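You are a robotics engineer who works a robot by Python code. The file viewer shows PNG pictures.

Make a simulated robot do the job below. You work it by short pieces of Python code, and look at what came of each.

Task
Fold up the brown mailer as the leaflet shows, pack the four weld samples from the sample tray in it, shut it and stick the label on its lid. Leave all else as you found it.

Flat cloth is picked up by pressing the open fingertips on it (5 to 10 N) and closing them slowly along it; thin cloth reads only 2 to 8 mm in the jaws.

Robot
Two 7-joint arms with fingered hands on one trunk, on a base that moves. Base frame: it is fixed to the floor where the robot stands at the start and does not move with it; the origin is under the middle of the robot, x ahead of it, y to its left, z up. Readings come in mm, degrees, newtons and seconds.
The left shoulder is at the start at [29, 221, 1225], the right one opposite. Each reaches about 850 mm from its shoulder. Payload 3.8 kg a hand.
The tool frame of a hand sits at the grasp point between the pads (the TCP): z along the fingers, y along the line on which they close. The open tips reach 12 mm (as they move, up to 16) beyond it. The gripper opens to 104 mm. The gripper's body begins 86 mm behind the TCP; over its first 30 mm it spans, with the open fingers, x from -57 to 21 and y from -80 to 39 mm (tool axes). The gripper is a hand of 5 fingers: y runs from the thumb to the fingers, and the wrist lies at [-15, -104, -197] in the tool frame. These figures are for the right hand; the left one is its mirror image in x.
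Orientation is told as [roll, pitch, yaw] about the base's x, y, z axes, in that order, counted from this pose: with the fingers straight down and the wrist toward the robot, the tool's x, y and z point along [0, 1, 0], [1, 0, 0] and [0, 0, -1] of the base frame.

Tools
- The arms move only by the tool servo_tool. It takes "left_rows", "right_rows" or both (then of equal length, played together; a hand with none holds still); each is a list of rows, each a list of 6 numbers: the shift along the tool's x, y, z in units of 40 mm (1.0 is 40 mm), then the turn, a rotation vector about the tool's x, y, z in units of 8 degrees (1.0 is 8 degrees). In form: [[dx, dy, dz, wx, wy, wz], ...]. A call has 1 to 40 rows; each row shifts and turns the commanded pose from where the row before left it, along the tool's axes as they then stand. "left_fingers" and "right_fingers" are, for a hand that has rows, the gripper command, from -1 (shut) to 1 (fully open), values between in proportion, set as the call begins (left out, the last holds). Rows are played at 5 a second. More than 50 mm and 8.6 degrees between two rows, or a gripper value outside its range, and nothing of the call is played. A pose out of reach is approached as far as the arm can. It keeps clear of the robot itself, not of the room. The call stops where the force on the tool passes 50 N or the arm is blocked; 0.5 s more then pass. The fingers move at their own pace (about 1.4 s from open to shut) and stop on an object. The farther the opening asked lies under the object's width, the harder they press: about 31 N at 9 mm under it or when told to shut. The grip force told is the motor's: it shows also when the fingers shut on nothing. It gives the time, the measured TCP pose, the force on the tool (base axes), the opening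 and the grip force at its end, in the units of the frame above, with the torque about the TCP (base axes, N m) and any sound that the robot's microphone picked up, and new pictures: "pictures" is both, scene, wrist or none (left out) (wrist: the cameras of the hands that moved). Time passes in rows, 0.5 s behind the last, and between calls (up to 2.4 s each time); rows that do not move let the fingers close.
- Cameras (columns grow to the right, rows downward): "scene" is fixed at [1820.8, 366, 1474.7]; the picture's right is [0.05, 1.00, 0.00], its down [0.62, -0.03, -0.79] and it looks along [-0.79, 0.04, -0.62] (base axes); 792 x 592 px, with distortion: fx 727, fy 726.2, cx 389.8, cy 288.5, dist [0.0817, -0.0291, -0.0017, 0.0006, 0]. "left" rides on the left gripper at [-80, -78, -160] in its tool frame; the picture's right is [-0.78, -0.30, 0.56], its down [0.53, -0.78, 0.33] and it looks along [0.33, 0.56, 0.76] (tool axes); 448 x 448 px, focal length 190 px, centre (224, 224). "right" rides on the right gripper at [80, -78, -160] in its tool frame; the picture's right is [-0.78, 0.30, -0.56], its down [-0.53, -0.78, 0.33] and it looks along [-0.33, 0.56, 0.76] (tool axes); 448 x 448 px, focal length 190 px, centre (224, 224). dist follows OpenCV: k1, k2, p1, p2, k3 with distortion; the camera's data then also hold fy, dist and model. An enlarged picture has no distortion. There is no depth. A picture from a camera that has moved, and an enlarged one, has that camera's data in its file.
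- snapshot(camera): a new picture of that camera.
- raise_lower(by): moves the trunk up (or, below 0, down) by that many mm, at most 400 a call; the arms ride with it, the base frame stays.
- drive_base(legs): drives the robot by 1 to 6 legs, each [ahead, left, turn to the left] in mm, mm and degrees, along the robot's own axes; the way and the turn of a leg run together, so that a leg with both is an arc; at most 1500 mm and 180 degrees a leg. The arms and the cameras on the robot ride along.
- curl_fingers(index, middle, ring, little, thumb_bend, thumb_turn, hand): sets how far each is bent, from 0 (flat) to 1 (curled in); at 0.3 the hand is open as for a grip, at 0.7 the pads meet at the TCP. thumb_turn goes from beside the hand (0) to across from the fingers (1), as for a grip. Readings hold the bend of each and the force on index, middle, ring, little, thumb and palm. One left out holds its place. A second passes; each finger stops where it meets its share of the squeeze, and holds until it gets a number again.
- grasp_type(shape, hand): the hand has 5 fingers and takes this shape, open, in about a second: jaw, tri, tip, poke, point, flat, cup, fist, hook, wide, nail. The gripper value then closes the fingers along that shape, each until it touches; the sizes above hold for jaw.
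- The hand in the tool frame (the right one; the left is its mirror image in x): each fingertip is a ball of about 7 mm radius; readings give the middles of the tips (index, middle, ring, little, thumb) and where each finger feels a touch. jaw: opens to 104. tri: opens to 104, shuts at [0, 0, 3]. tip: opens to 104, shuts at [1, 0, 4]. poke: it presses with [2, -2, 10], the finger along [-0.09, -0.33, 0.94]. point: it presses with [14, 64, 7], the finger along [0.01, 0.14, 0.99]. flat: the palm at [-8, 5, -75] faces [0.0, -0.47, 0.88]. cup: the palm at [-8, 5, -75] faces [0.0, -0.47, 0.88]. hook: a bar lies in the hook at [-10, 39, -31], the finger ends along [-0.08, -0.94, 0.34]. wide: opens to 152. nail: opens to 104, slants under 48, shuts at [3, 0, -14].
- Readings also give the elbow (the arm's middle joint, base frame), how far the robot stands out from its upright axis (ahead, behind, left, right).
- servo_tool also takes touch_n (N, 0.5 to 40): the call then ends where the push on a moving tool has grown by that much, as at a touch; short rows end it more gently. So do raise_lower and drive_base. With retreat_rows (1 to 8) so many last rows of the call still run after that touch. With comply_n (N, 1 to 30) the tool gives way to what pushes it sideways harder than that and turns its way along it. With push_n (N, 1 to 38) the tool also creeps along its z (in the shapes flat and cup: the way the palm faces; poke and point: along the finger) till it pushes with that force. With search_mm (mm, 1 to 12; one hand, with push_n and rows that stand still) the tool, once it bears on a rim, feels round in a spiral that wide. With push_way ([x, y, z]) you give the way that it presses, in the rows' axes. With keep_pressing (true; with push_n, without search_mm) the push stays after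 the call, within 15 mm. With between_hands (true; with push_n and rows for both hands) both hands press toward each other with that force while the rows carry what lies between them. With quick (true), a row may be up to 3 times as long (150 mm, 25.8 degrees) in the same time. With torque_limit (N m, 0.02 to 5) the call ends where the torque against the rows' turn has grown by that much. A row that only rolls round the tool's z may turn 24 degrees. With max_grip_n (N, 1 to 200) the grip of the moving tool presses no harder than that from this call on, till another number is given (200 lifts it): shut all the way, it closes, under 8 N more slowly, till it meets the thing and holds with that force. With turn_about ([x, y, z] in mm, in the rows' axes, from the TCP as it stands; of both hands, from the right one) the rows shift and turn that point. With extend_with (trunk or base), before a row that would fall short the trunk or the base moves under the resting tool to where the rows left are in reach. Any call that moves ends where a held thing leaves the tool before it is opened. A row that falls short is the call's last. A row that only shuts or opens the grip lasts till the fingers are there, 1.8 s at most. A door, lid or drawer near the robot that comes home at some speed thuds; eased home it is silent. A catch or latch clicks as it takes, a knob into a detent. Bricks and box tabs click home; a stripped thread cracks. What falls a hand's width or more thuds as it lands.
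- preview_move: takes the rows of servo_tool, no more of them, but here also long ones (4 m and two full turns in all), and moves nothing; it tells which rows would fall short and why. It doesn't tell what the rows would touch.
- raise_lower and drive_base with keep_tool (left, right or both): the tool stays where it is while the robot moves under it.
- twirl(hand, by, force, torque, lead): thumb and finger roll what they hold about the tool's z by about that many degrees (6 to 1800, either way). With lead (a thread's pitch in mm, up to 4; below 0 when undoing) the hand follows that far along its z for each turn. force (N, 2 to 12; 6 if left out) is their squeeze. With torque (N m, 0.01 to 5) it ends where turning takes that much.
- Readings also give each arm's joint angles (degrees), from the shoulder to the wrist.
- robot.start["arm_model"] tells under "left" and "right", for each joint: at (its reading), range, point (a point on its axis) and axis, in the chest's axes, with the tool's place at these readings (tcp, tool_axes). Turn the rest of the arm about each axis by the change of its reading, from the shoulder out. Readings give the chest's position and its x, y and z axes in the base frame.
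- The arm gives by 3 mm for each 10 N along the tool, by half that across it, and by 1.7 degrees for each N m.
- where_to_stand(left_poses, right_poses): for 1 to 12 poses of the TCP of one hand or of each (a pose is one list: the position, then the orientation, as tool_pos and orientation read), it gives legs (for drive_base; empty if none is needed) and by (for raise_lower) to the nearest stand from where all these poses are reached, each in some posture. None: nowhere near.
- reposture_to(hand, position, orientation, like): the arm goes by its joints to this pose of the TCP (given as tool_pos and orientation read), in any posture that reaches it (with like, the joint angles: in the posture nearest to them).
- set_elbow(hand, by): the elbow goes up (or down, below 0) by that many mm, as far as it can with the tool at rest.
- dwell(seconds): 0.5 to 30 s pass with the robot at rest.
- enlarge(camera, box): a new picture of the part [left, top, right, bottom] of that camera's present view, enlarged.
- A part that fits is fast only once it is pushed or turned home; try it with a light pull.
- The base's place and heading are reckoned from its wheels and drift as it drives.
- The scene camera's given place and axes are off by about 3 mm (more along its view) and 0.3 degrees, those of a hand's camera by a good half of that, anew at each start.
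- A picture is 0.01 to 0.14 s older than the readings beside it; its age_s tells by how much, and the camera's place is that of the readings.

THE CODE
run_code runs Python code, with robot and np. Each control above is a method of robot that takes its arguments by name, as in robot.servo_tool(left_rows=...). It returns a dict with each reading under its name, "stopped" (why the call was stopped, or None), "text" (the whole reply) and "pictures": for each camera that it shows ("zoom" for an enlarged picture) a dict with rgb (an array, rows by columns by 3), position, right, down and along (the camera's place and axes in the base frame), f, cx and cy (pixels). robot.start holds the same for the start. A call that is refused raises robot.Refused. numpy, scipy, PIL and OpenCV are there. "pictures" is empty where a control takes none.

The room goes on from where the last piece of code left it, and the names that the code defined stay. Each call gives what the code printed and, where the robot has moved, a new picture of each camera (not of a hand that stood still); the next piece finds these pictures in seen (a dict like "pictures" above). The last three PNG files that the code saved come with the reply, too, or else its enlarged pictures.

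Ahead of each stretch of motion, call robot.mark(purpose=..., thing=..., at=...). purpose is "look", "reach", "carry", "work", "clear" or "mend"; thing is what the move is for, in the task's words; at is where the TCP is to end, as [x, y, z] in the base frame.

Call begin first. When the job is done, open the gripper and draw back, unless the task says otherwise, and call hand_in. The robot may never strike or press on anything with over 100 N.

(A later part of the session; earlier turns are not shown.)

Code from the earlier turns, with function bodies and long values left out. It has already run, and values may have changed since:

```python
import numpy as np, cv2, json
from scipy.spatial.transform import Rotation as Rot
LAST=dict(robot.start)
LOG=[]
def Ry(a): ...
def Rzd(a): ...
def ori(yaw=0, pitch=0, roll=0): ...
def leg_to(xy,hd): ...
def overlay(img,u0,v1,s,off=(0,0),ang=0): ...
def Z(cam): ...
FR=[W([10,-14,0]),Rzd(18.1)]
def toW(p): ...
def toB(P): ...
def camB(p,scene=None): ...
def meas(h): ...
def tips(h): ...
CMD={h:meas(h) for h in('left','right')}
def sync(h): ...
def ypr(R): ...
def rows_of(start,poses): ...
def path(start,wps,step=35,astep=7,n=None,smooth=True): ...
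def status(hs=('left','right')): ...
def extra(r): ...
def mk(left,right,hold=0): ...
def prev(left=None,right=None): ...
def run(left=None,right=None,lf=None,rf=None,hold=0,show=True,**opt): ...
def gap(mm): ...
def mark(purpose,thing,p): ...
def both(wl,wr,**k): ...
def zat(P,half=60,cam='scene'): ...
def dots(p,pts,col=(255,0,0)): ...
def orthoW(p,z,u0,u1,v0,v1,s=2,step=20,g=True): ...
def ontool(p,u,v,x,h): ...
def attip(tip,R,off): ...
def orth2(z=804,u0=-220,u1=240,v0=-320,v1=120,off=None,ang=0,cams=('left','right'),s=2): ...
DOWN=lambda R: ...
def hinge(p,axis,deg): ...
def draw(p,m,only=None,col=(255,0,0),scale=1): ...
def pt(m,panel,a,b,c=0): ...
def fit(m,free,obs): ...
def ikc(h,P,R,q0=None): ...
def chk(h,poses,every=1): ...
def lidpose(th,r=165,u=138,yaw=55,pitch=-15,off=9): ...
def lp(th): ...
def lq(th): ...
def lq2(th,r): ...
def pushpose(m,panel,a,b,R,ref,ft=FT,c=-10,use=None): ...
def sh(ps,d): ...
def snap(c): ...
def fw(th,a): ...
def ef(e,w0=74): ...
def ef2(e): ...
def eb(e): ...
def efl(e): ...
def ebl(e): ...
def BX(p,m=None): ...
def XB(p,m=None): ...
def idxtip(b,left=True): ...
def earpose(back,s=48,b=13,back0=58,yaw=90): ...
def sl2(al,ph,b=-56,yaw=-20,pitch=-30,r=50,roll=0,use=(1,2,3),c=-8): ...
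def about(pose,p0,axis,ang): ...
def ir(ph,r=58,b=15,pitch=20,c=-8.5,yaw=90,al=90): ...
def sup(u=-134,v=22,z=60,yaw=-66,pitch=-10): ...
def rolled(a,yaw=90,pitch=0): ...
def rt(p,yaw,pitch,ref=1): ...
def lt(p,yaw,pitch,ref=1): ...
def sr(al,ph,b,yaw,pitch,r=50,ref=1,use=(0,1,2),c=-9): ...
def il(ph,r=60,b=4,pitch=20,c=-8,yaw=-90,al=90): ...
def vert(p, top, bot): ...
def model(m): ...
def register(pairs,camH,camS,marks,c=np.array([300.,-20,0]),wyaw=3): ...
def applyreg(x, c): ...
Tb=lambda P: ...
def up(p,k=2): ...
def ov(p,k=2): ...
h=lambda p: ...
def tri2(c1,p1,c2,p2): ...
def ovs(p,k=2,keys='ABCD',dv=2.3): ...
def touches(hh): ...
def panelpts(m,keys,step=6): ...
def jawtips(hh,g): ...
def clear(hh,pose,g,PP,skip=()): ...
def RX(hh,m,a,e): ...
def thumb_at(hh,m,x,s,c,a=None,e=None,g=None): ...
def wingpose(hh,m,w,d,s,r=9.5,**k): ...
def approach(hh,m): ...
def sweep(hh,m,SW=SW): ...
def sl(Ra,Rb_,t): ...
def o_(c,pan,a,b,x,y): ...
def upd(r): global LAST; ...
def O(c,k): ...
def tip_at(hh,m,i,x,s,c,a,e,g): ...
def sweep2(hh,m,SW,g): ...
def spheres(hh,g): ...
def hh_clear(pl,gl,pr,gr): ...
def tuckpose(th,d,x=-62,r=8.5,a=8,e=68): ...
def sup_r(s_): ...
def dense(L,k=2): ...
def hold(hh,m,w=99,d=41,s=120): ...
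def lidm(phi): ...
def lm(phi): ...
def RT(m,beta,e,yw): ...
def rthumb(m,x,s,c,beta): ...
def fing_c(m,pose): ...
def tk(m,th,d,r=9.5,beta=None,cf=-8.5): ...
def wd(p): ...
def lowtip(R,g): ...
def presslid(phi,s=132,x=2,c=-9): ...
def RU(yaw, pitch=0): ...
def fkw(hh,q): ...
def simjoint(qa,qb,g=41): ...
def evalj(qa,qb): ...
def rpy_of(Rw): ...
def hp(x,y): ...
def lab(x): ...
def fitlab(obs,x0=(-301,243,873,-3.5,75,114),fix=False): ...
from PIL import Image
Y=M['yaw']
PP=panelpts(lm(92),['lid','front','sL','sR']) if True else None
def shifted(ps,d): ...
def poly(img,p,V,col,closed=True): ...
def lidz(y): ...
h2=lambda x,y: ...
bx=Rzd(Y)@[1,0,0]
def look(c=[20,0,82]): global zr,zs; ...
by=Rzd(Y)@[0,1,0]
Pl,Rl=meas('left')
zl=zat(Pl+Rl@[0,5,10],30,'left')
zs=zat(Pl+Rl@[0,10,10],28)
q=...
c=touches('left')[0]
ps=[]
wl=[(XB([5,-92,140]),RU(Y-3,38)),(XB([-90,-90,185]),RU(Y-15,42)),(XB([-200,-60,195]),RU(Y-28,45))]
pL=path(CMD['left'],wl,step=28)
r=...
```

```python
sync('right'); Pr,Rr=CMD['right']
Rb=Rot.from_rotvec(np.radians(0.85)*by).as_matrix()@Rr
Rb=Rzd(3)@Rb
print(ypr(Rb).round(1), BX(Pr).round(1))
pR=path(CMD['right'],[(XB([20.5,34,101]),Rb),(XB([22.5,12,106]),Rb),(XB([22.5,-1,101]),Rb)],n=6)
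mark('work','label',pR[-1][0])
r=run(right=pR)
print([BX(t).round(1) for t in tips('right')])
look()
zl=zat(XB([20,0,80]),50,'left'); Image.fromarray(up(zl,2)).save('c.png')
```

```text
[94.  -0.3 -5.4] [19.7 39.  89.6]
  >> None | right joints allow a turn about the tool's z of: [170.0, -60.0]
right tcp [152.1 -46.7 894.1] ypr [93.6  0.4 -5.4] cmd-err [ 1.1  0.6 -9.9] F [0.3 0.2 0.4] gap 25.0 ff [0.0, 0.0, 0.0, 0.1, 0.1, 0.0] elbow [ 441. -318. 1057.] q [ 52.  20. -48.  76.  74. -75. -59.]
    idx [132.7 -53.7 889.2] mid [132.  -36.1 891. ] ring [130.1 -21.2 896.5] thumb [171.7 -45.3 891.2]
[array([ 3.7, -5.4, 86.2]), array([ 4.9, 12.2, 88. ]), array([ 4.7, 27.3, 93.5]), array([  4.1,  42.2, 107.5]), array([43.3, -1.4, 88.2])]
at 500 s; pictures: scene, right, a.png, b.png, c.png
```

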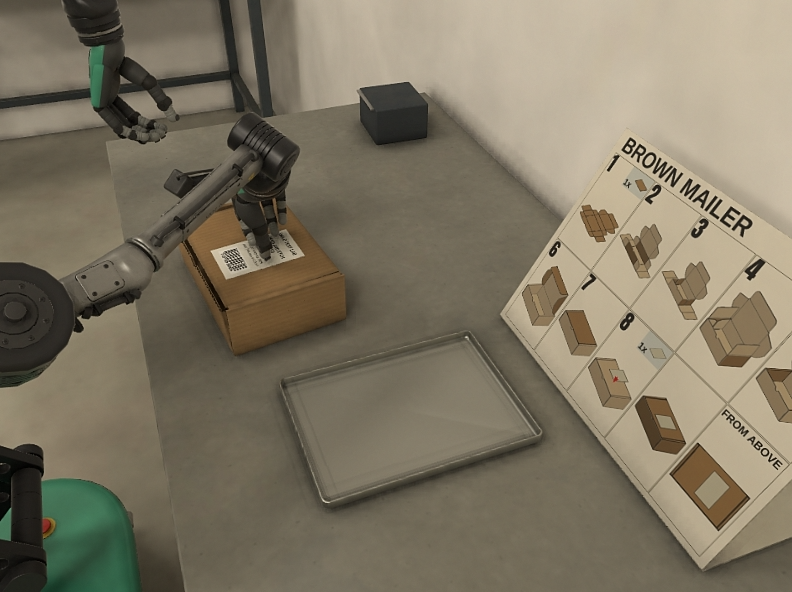

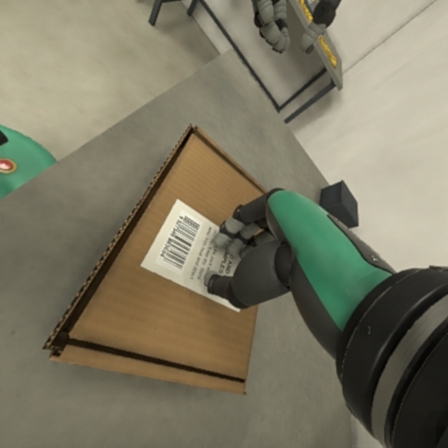

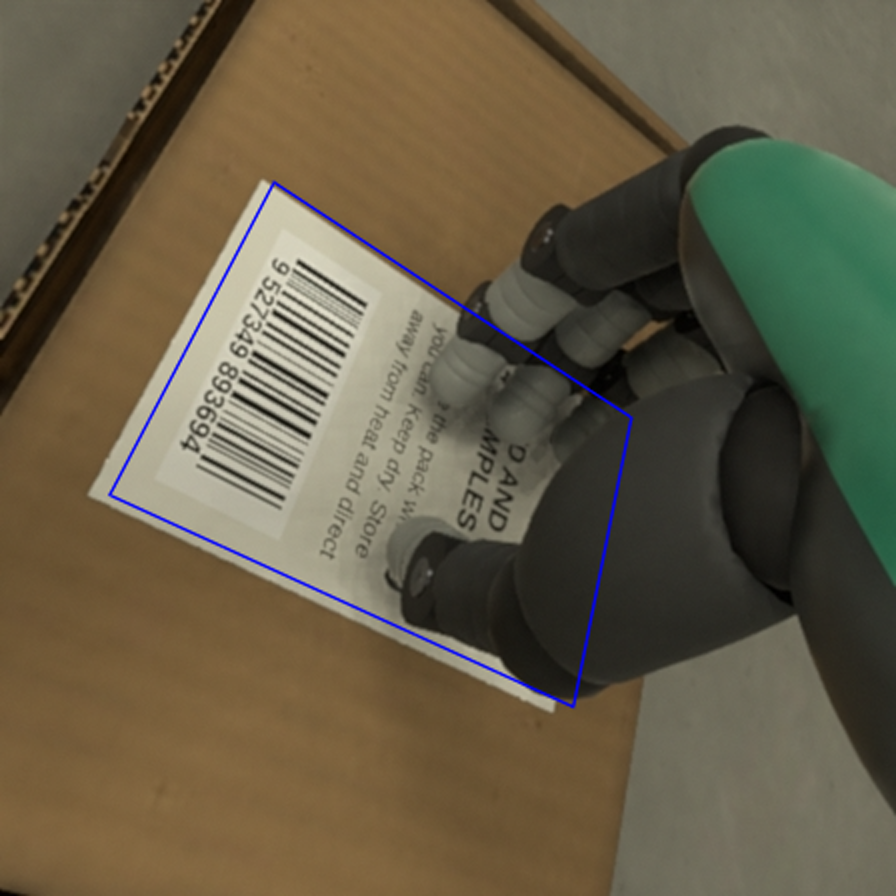

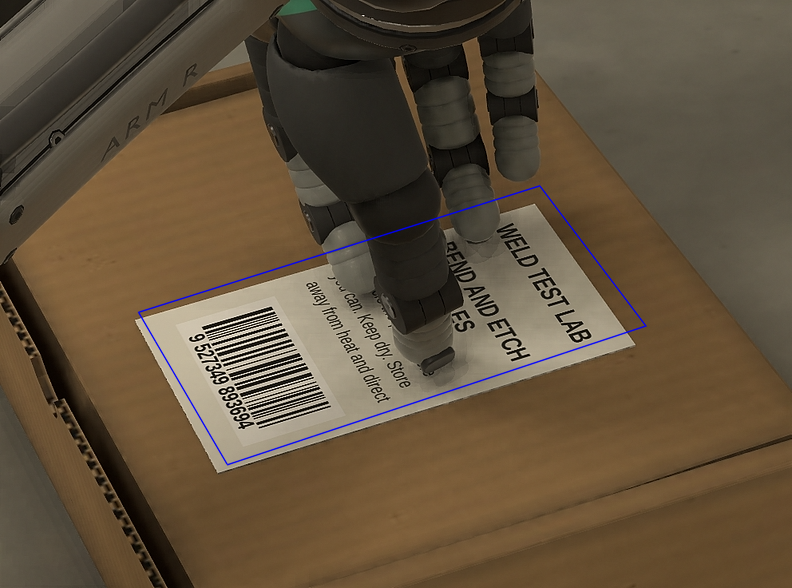

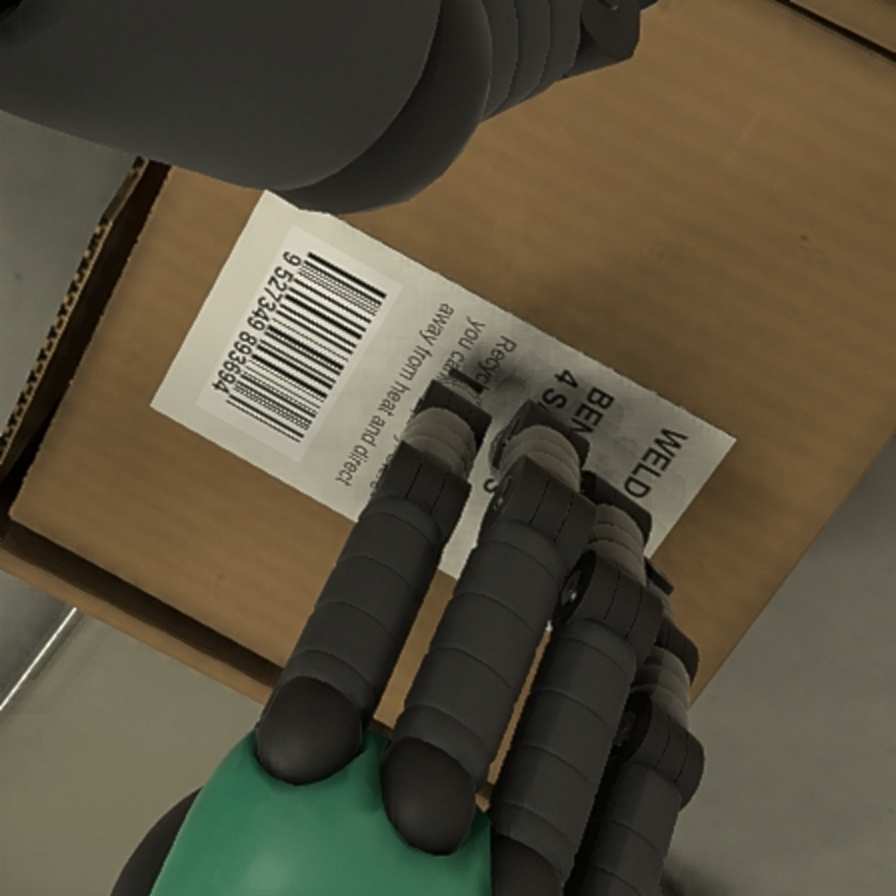

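```python
sync('right'); Pr,Rr=CMD['right']
Rb=Rot.from_rotvec(np.radians(0.7)*by).as_matrix()@Rr
P1=Pr-[0,0,2]
sd=XB([0,-1,-7/158.])-XB([0,0,0])
pR=[(P1,Rb)]*6+[(P1+sd*d,Rb) for d in (3,7,11,15)]
mark('work','label',pR[-1][0])
r=run(right=pR,push_n=16,keep_pressing=True)
print([BX(t).round(1) for t in tips('right')])
look()
Image.fromarray(draw(zs,lm(92),only=['lid'])).save('b.png')
```

```text
>> None | right_still pressing with: 16 | right_touch: [[10.9, 20.2, 10.7], -, -, -, [2.3, -23.2, 10.9]] | right joints allow a turn about the tool's z of: [170.0, -80.0]
right tcp [152.4 -58.2 890.9] ypr [93.6 -0.6 -5.7] cmd-err [0. 0. 0.] F [-0.5  5.5 16.1] gap 26.9 ff [7.8, 0.0, 0.0, 0.0, 8.5, 0.0] elbow [ 446. -319. 1049.] q [ 50.  22. -47.  79.  74. -74. -58.]
    idx [133.  -64.9 887.4] mid [132.3 -47.7 888.2] ring [130.4 -32.7 893.8] thumb [172.  -53.4 888.3]
[array([  2.7, -16.5,  84.4]), array([ 3.9,  0.7, 85.2]), array([ 3.7, 15.7, 90.8]), array([  3.3,  30.6, 104.9]), array([42.7, -9.5, 85.3])]
at 503 s; pictures: scene, right, a.png, b.png
```

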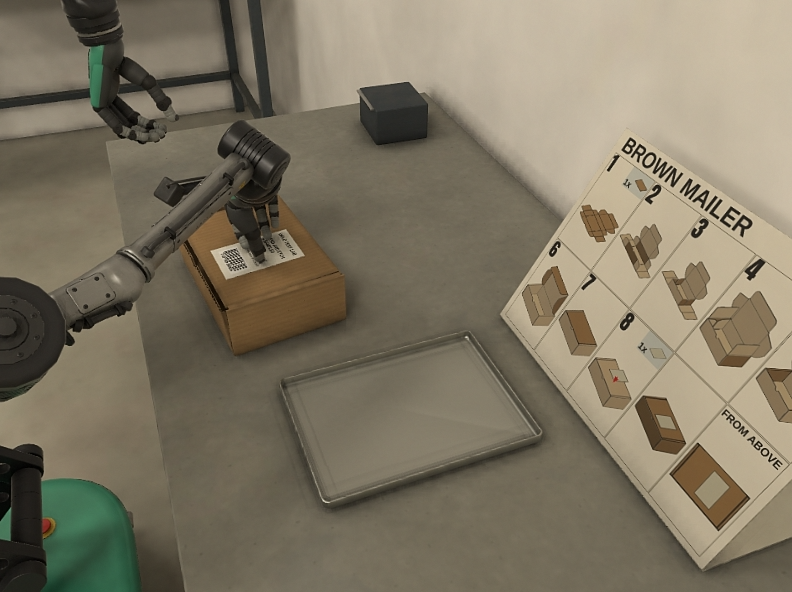

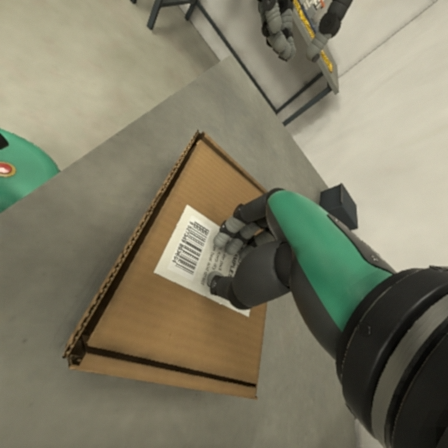

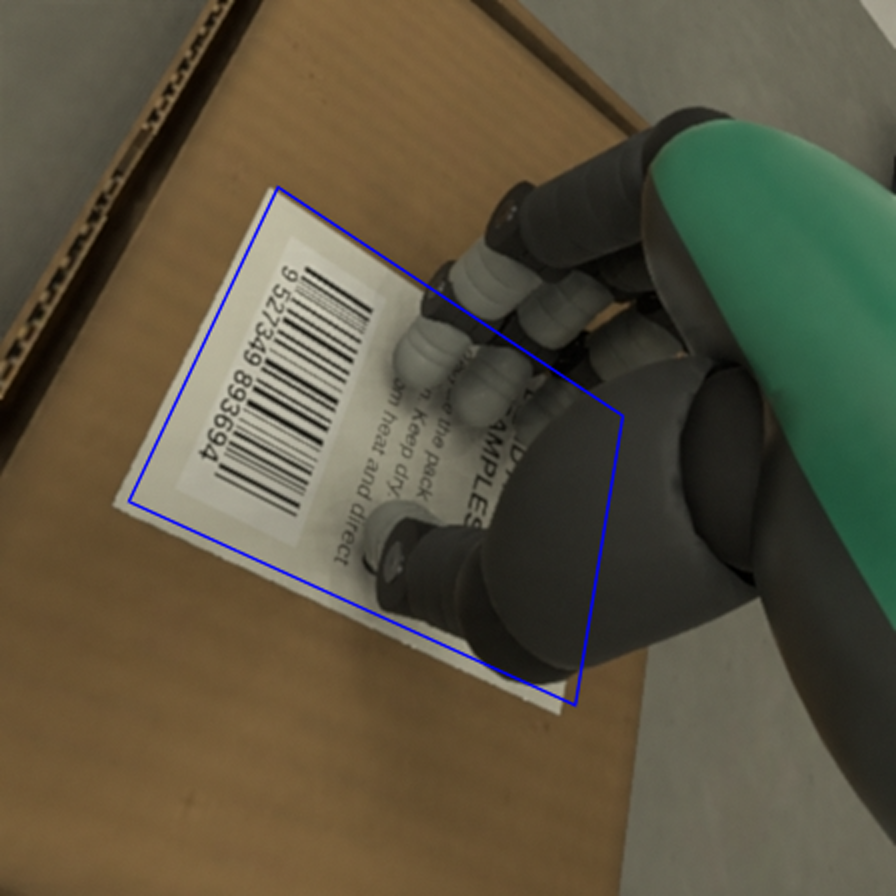

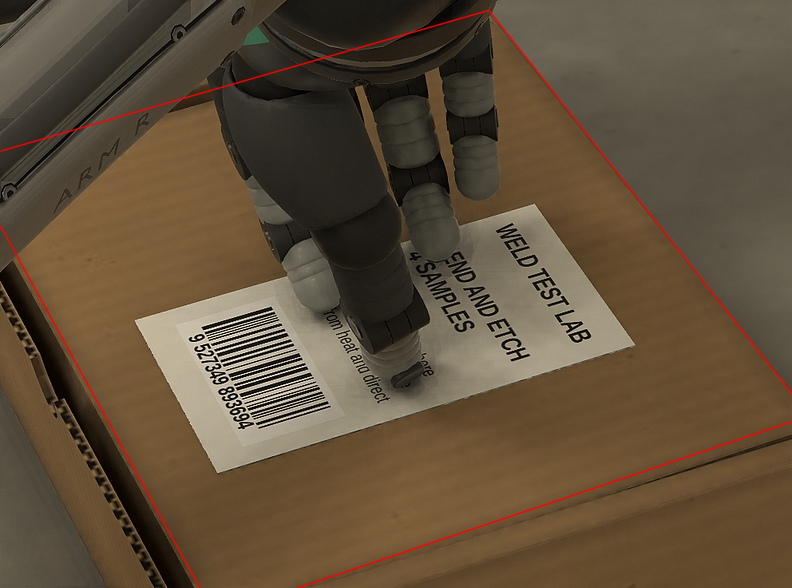

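```python
Pr,Rr=CMD['right']; b0=BX(Pr); print(b0.round(1))
Rc_=Rzd(-9)@Rr
def onl(x,y): return XB([x,y,b0[2]+(y-b0[1])*7/158.])
wp=[(onl(22.5,-52),Rc_),(onl(13,-52),Rc_),(onl(12,48),Rc_),(onl(33,48),Rc_),(onl(33,-52),Rc_)]
pR=[];st=CMD['right']
for w,n in zip(wp,(6,2,11,3,11)):
    pR+=path(st,[w],n=n); st=w
pR+=[pR[-1]]
r=prev(right=pR)
mark('work','label',pR[-1][0])
r=run(right=pR,push_n=18)
print([BX(t).round(1) for t in tips('right')], r.get('sound'))
look()
Image.fromarray(draw(zs,lm(92),only=['lid'])).save('b.png')
```

```text
[ 22.7 -12.   87.9]
every row is in reach
right fingertips at the last pose, as now bent (base frame): [[996.0, 156.0, 877.0], [992.0, 173.0, 877.0], [989.0, 188.0, 883.0], [984.0, 202.0, 896.0], [1033.0, 174.0, 878.0]]
  >> None | right_touch: [[8.1, 22.9, 11.9], -, -, -, [0.4, -18.9, 11.9]] | right joints allow a turn about the tool's z of: [150.0, -140.0]
right tcp [165.6 -93.3 889.8] ypr [84.6 -1.5 -6. ] cmd-err [0. 0. 0.] F [-2.9  8.2 19.8] gap 21.1 ff [19.9, 0.1, 0.0, 0.0, 4.6, 0.0] elbow [ 485. -358. 1030.] q [ 42.  29. -45.  95.  68. -70. -44.]
    idx [143.9 -96.3 885.7] mid [150.2 -80.7 888. ] ring [155.1 -65.8 893. ] thumb [182.1 -91.4 887.9]
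[array([  9.9, -48.9,  82.7]), array([ 18. , -34.2,  85. ]), array([ 24.5, -19.9,  90. ]), array([ 26.2,  -4.8, 103.8]), array([ 48.4, -48.4,  84.9])] None
at 510 s; pictures: scene, right, a.png, b.png
```

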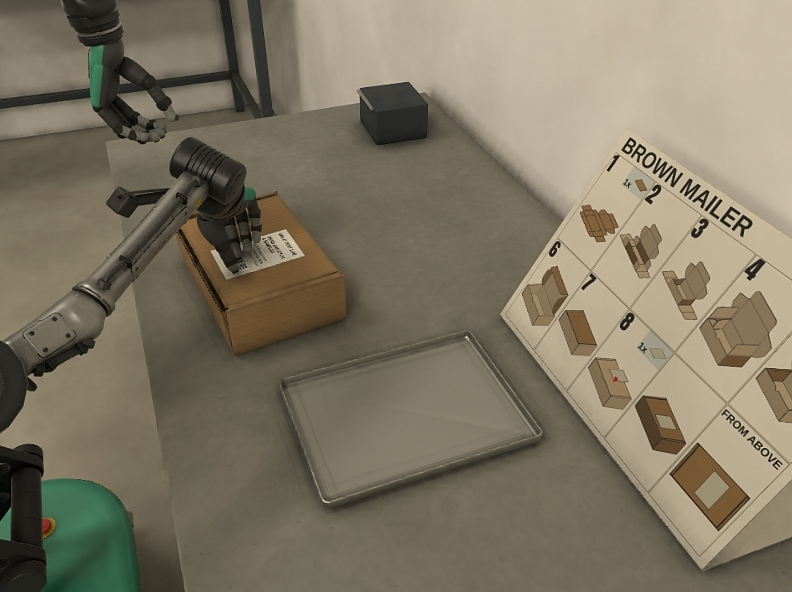

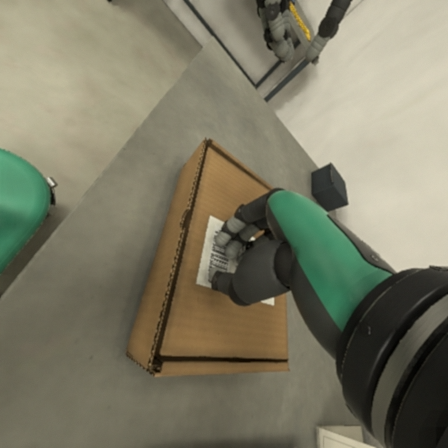

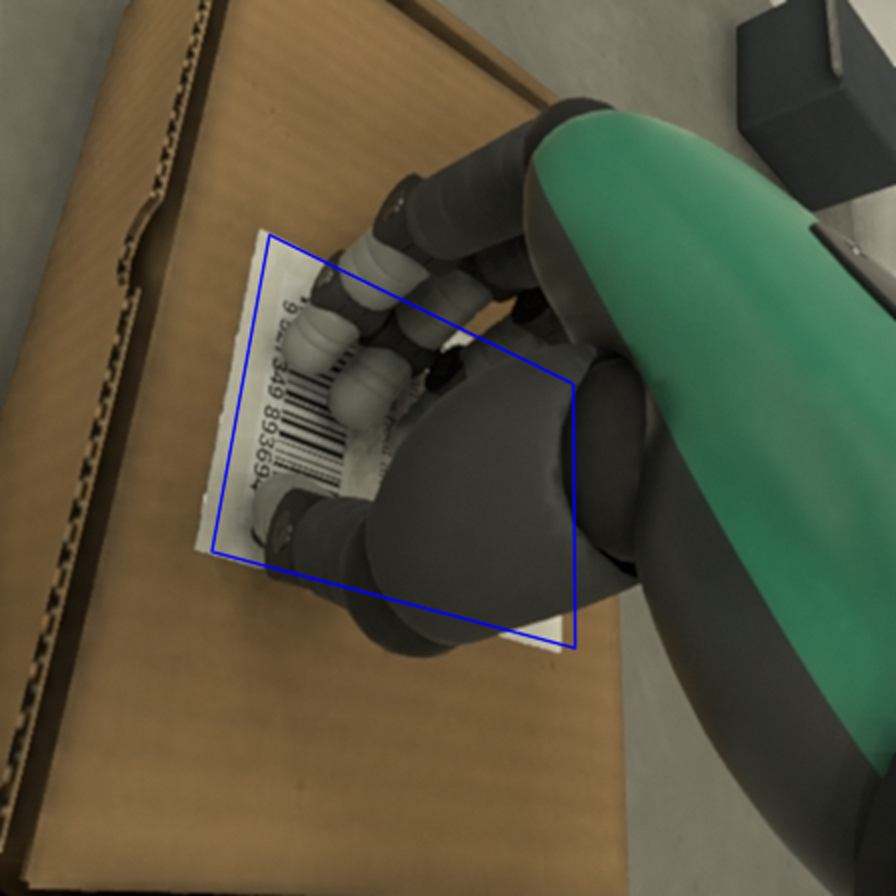

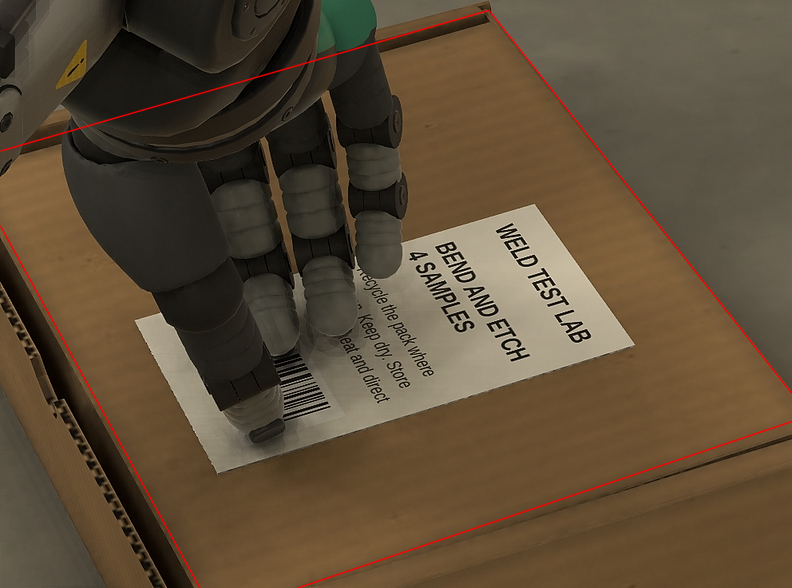

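```python
Pr,Rr=CMD['right']; b0=BX(Pr); print(b0.round(1))
Rd=Rot.from_rotvec(np.radians(2.2)*by).as_matrix()@Rr
def onl(x,y): return XB([x,y,b0[2]+0.8+(y-b0[1])*7/158.])
pR=[(onl(b0[0],b0[1]),Rd)]*3+path((onl(b0[0],b0[1]),Rd),[(onl(b0[0]-1,38),Rd)],n=10)
mark('work','label',pR[-1][0])
r=run(right=pR,push_n=16)
print([BX(t).round(1) for t in tips('right')], r.get('sound'))
```

```text
[ 31.8 -48.4  86.8]
  >> None | right_touch: [[9.7, 18.6, 11.6], -, -, -, [10.5, -19.1, 11.0]] | right joints allow a turn about the tool's z of: [190.0, -40.0]
right tcp [157.1 -17.4 891.4] ypr [84.9 -2.2 -4.6] cmd-err [0. 0. 0.] F [ 0.7 -6.5 13.9] gap 24.4 ff [0.9, 0.0, 0.0, 0.0, 12.9, 0.0] elbow [ 427. -313. 1057.] q [ 53.  18. -45.  70.  72. -72. -56.]
    idx [136.9 -21.2 887.4] mid [138.9  -4.1 888.3] ring [139.7  10.8 894.2] thumb [172.6 -24.3 888. ]
[array([11.5, 26.4, 84.4]), array([15.4, 43.2, 85.3]), array([17.8, 58. , 91.2]), array([ 19.7,  72.9, 104.2]), array([46.6, 19.3, 85. ])] None
at 513 s; pictures: scene, right
```

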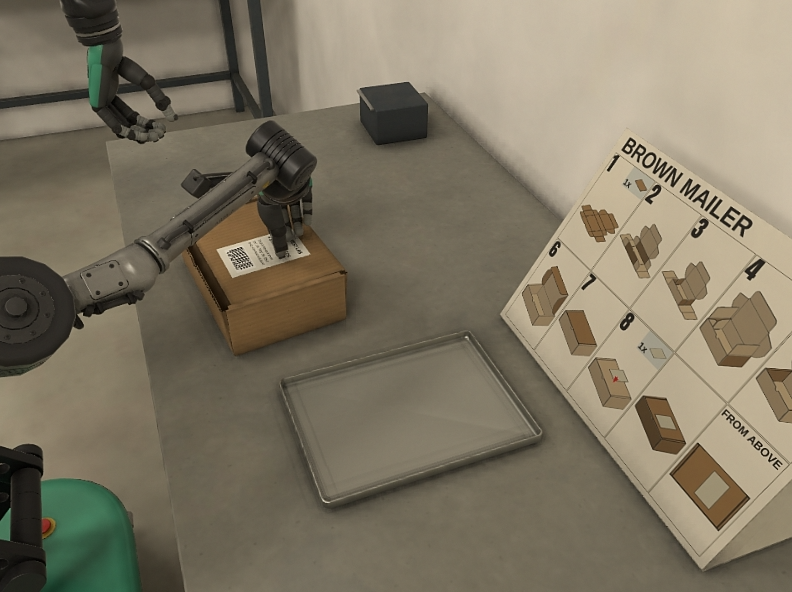

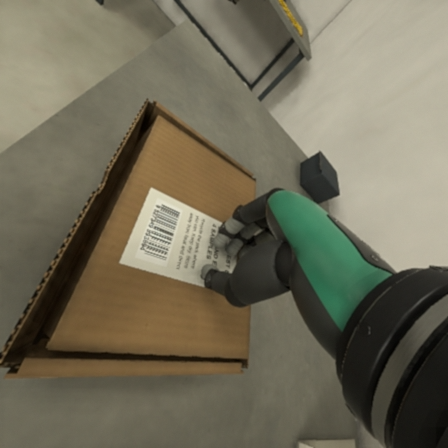

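```python
zs=zat(XB([20,0,60]),85); Image.fromarray(cv2.resize(draw(zs,lm(92),only=['lid']),None,fx=1.6,fy=1.6,interpolation=cv2.INTER_CUBIC)).save('a.png')
zr=zat(XB([20,0,80]),170,'right'); Image.fromarray(draw(zr,lm(92),only=['lid'],scale=2)).save('b.png')
zl=zat(XB([0,0,70]),85,'left'); Image.fromarray(up(zl,2)).save('c.png')
```

```text
at 513 s; pictures: a.png, b.png, c.png
```

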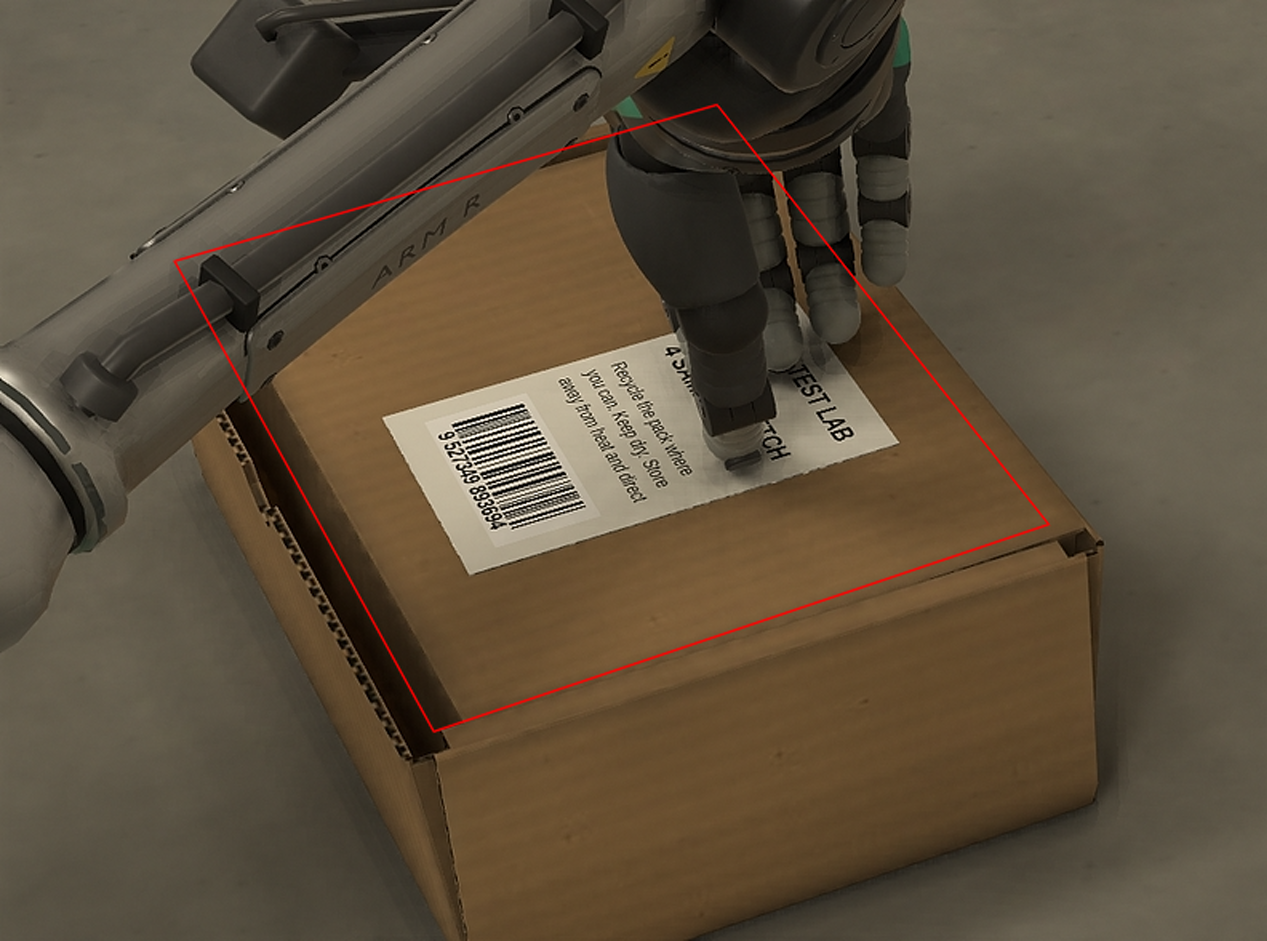

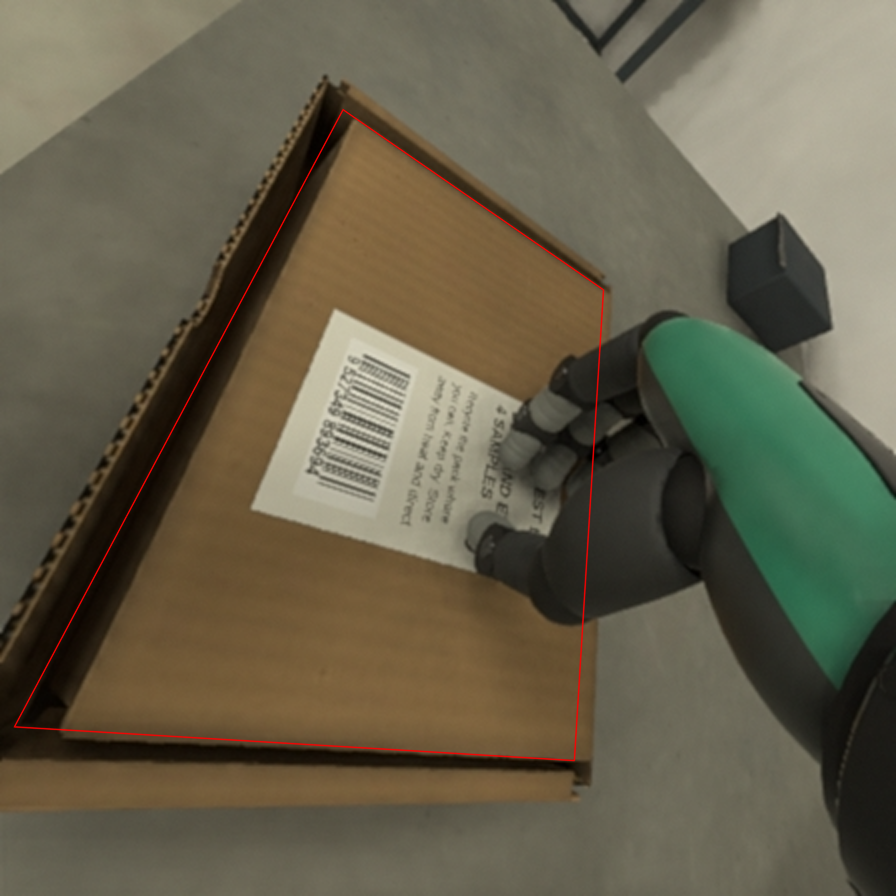

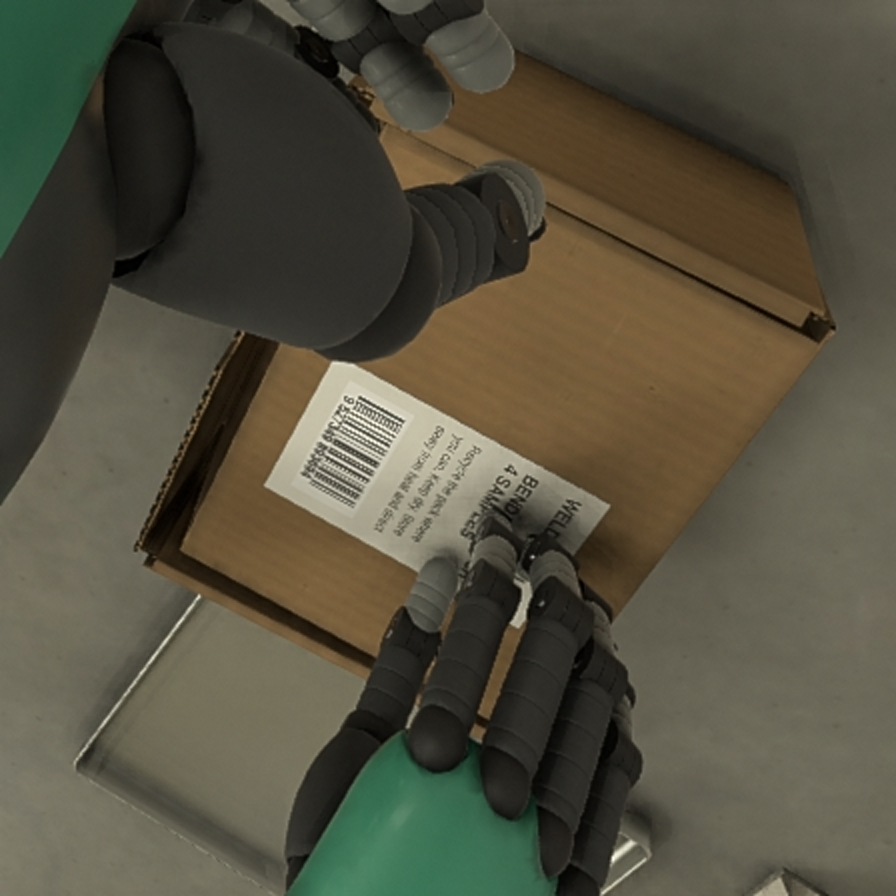

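```python
Pr,Rr=CMD['right']; b0=BX(Pr); print(b0.round(1))
def onl(x,y): return XB([x,y,b0[2]+(y-b0[1])*7/158.])
pR=path(CMD['right'],[(onl(b0[0]-4,-25),Rr)],n=8)
mark('mend','lid of the mailer',pR[-1][0])
r=run(right=pR,push_n=16)
print([BX(t).round(1) for t in tips('right')], r.get('sound'))
zs=zat(XB([20,0,60]),85); Image.fromarray(cv2.resize(draw(zs,lm(92),only=['lid']),None,fx=1.6,fy=1.6,interpolation=cv2.INTER_CUBIC)).save('a.png')
```

```text
[32.  28.  88.4]
  >> None | right_touch: [[9.6, 17.9, 12.6], -, -, -, [-3.2, -18.5, 11.0]] | right joints allow a turn about the tool's z of: [160.0, -130.0]
right tcp [157.7 -63.6 889.4] ypr [84.9 -2.9 -5.6] cmd-err [0. 0. 0.] F [ 0.9  6.3 19.1] gap 24.4 ff [7.0, 0.0, 0.1, 0.0, 10.6, 0.0] elbow [ 461. -345. 1034.] q [ 45.  25. -44.  86.  70. -70. -49.]
    idx [138.6 -68.1 886.3] mid [139.4 -50.3 886.7] ring [140.3 -35.4 892.9] thumb [174.4 -59.6 888.1]
[array([  7.9, -20.3,  83.3]), array([10.7, -2.7, 83.7]), array([13.2, 12. , 89.9]), array([ 15.2,  26.6, 103.2]), array([ 44.4, -15.9,  85.1])] None
at 515 s; pictures: scene, right, a.png
```

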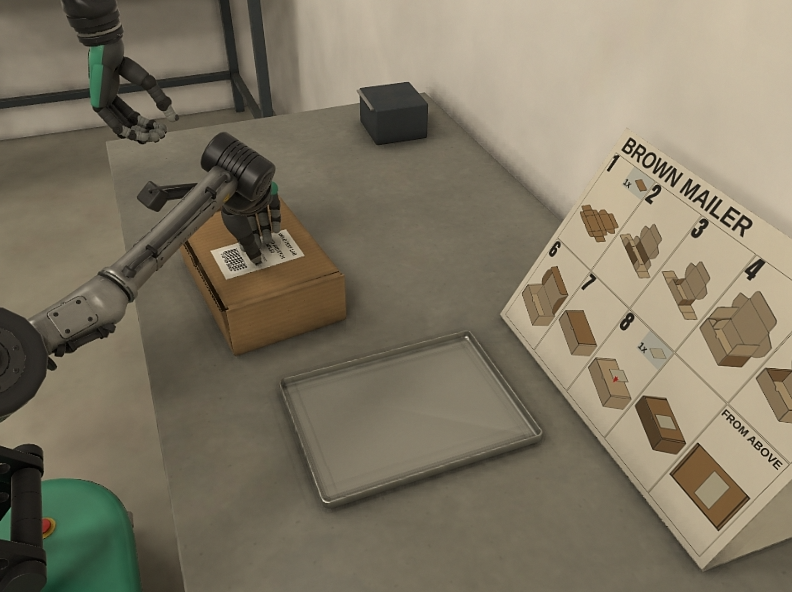

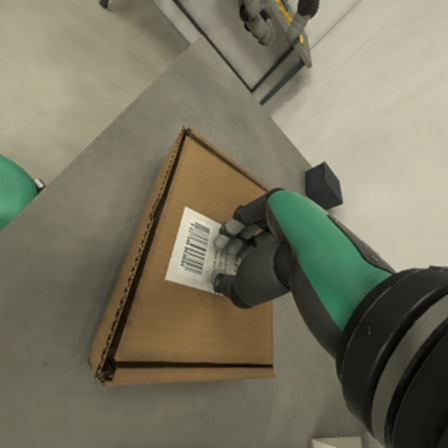

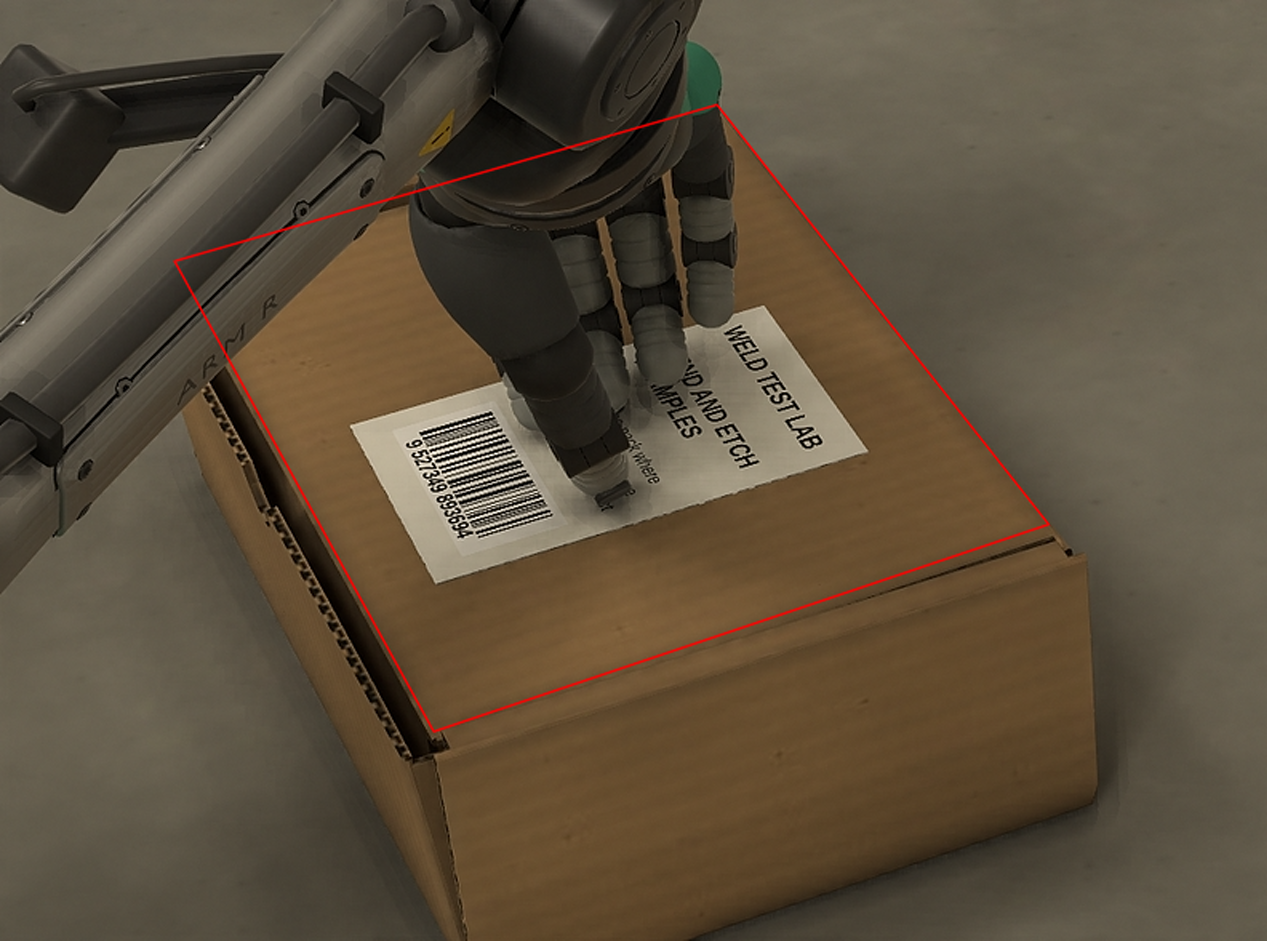

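```python
Pr,Rr=CMD['right']
p1=[(Pr+[0,0,d],Rr) for d in (7,16,32,55)]
mark('clear','mailer',p1[-1][0]-[0,0,10])
r=run(right=p1)
sync('right')
Pe=np.array([440,-205,1010.]); Re=ori(15,10)
pR=path(CMD['right'],[(np.array([270,-110,990.]),ori(60,4)),(Pe,Re)],step=32)
chk('right',pR,3)
Pl0,Rl0=CMD['left']
pL=path(CMD['left'],[(Pl0+[-45,0,10],Rl0)],n=len(pR))
r=prev(left=pL,right=pR)
```

```text
>> None | right joints allow a turn about the tool's z of: [140.0, -130.0]
right tcp [159.7 -66.  933.4] ypr [84.9 -2.4 -5.1] cmd-err [  2.   -2.4 -11. ] F [-0.3 -0.7  0.3] gap 25.3 ff [0.0, 0.0, 0.1, 0.1, 0.1, 0.0] elbow [ 465. -332. 1045.] q [ 48.  25. -43.  90.  71. -75. -45.]
    idx [139.2 -70.1 930. ] mid [141.5 -52.8 930.4] ring [142.3 -37.8 936.5] thumb [181.4 -68.  929.2]
0 [184. -74. 949.] [ 47.  30. -41.  95.  70. -77. -37.] 0.0 0.0 [ 485. -341. 1052.]
3 [ 255. -103.  986.] [ 45.  42. -36. 109.  70. -81. -18.] 0.0 0.0 [ 541. -370. 1071.]
6 [ 325. -137. 1000.] [ 36.  56. -27. 121.  70. -81.  -1.] 0.0 0.0 [ 594. -421. 1094.]
9 [ 394. -176. 1008.] [ 16.  74.  -9. 130.  73. -75.  16.] 0.2 0.0 [ 641. -489. 1152.]
11 [ 440. -205. 1010.] [-15.  71.  24. 135.  69. -81.  22.] 0.0 0.0 [ 642. -537. 1139.]
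every row is in reach
left fingertips at the last pose, as now bent (base frame): [[756.0, 45.0, 996.0], [773.0, 44.0, 996.0], [790.0, 40.0, 999.0], [803.0, 29.0, 1005.0], [763.0, 65.0, 1017.0]]
right fingertips at the last pose, as now bent (base frame): [[1289.0, 161.0, 1004.0], [1304.0, 169.0, 1004.0], [1316.0, 179.0, 1008.0], [1328.0, 192.0, 1019.0], [1316.0, 131.0, 1012.0]]
at 516 s; pictures: scene, right
```

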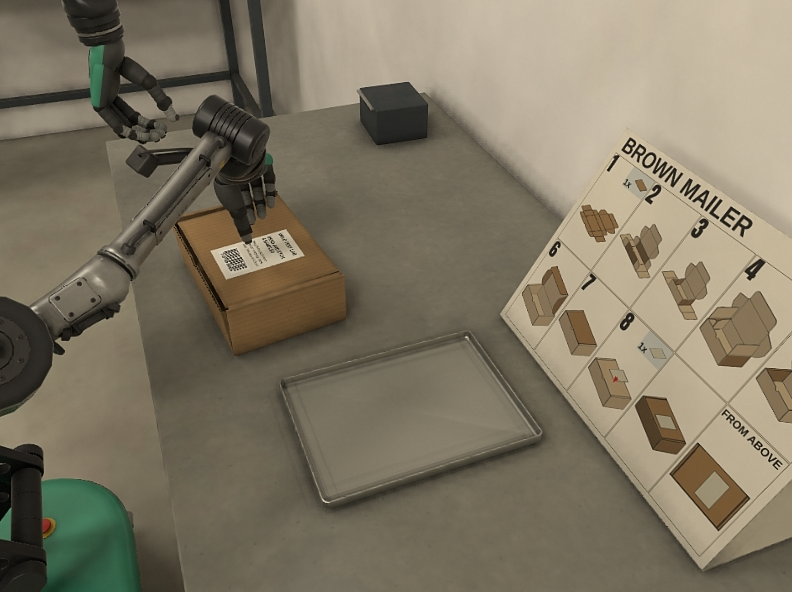

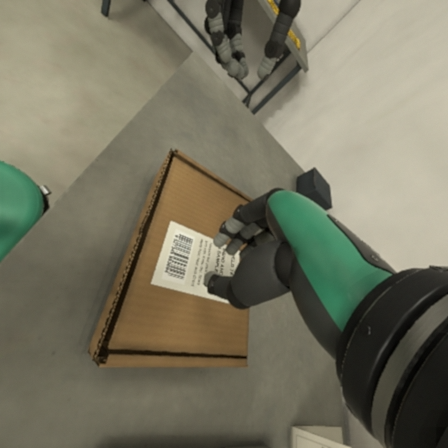

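```python
zs=zat(XB([20,-5,70]),75); Image.fromarray(cv2.resize(zs['rgb'],None,fx=1.6,fy=1.6,interpolation=cv2.INTER_CUBIC)).save('a.png')
zr=zat(XB([10,-20,70]),130,'right'); Image.fromarray(up(zr,2)).save('b.png')
zf=robot.enlarge(camera='scene',box=[570,340,780,560])['pictures']['zoom']; Image.fromarray(cv2.resize(zf['rgb'],None,fx=1.5,fy=1.5,interpolation=cv2.INTER_CUBIC)).save('c.png')
```

```text
at 516 s; pictures: a.png, b.png, c.png
```

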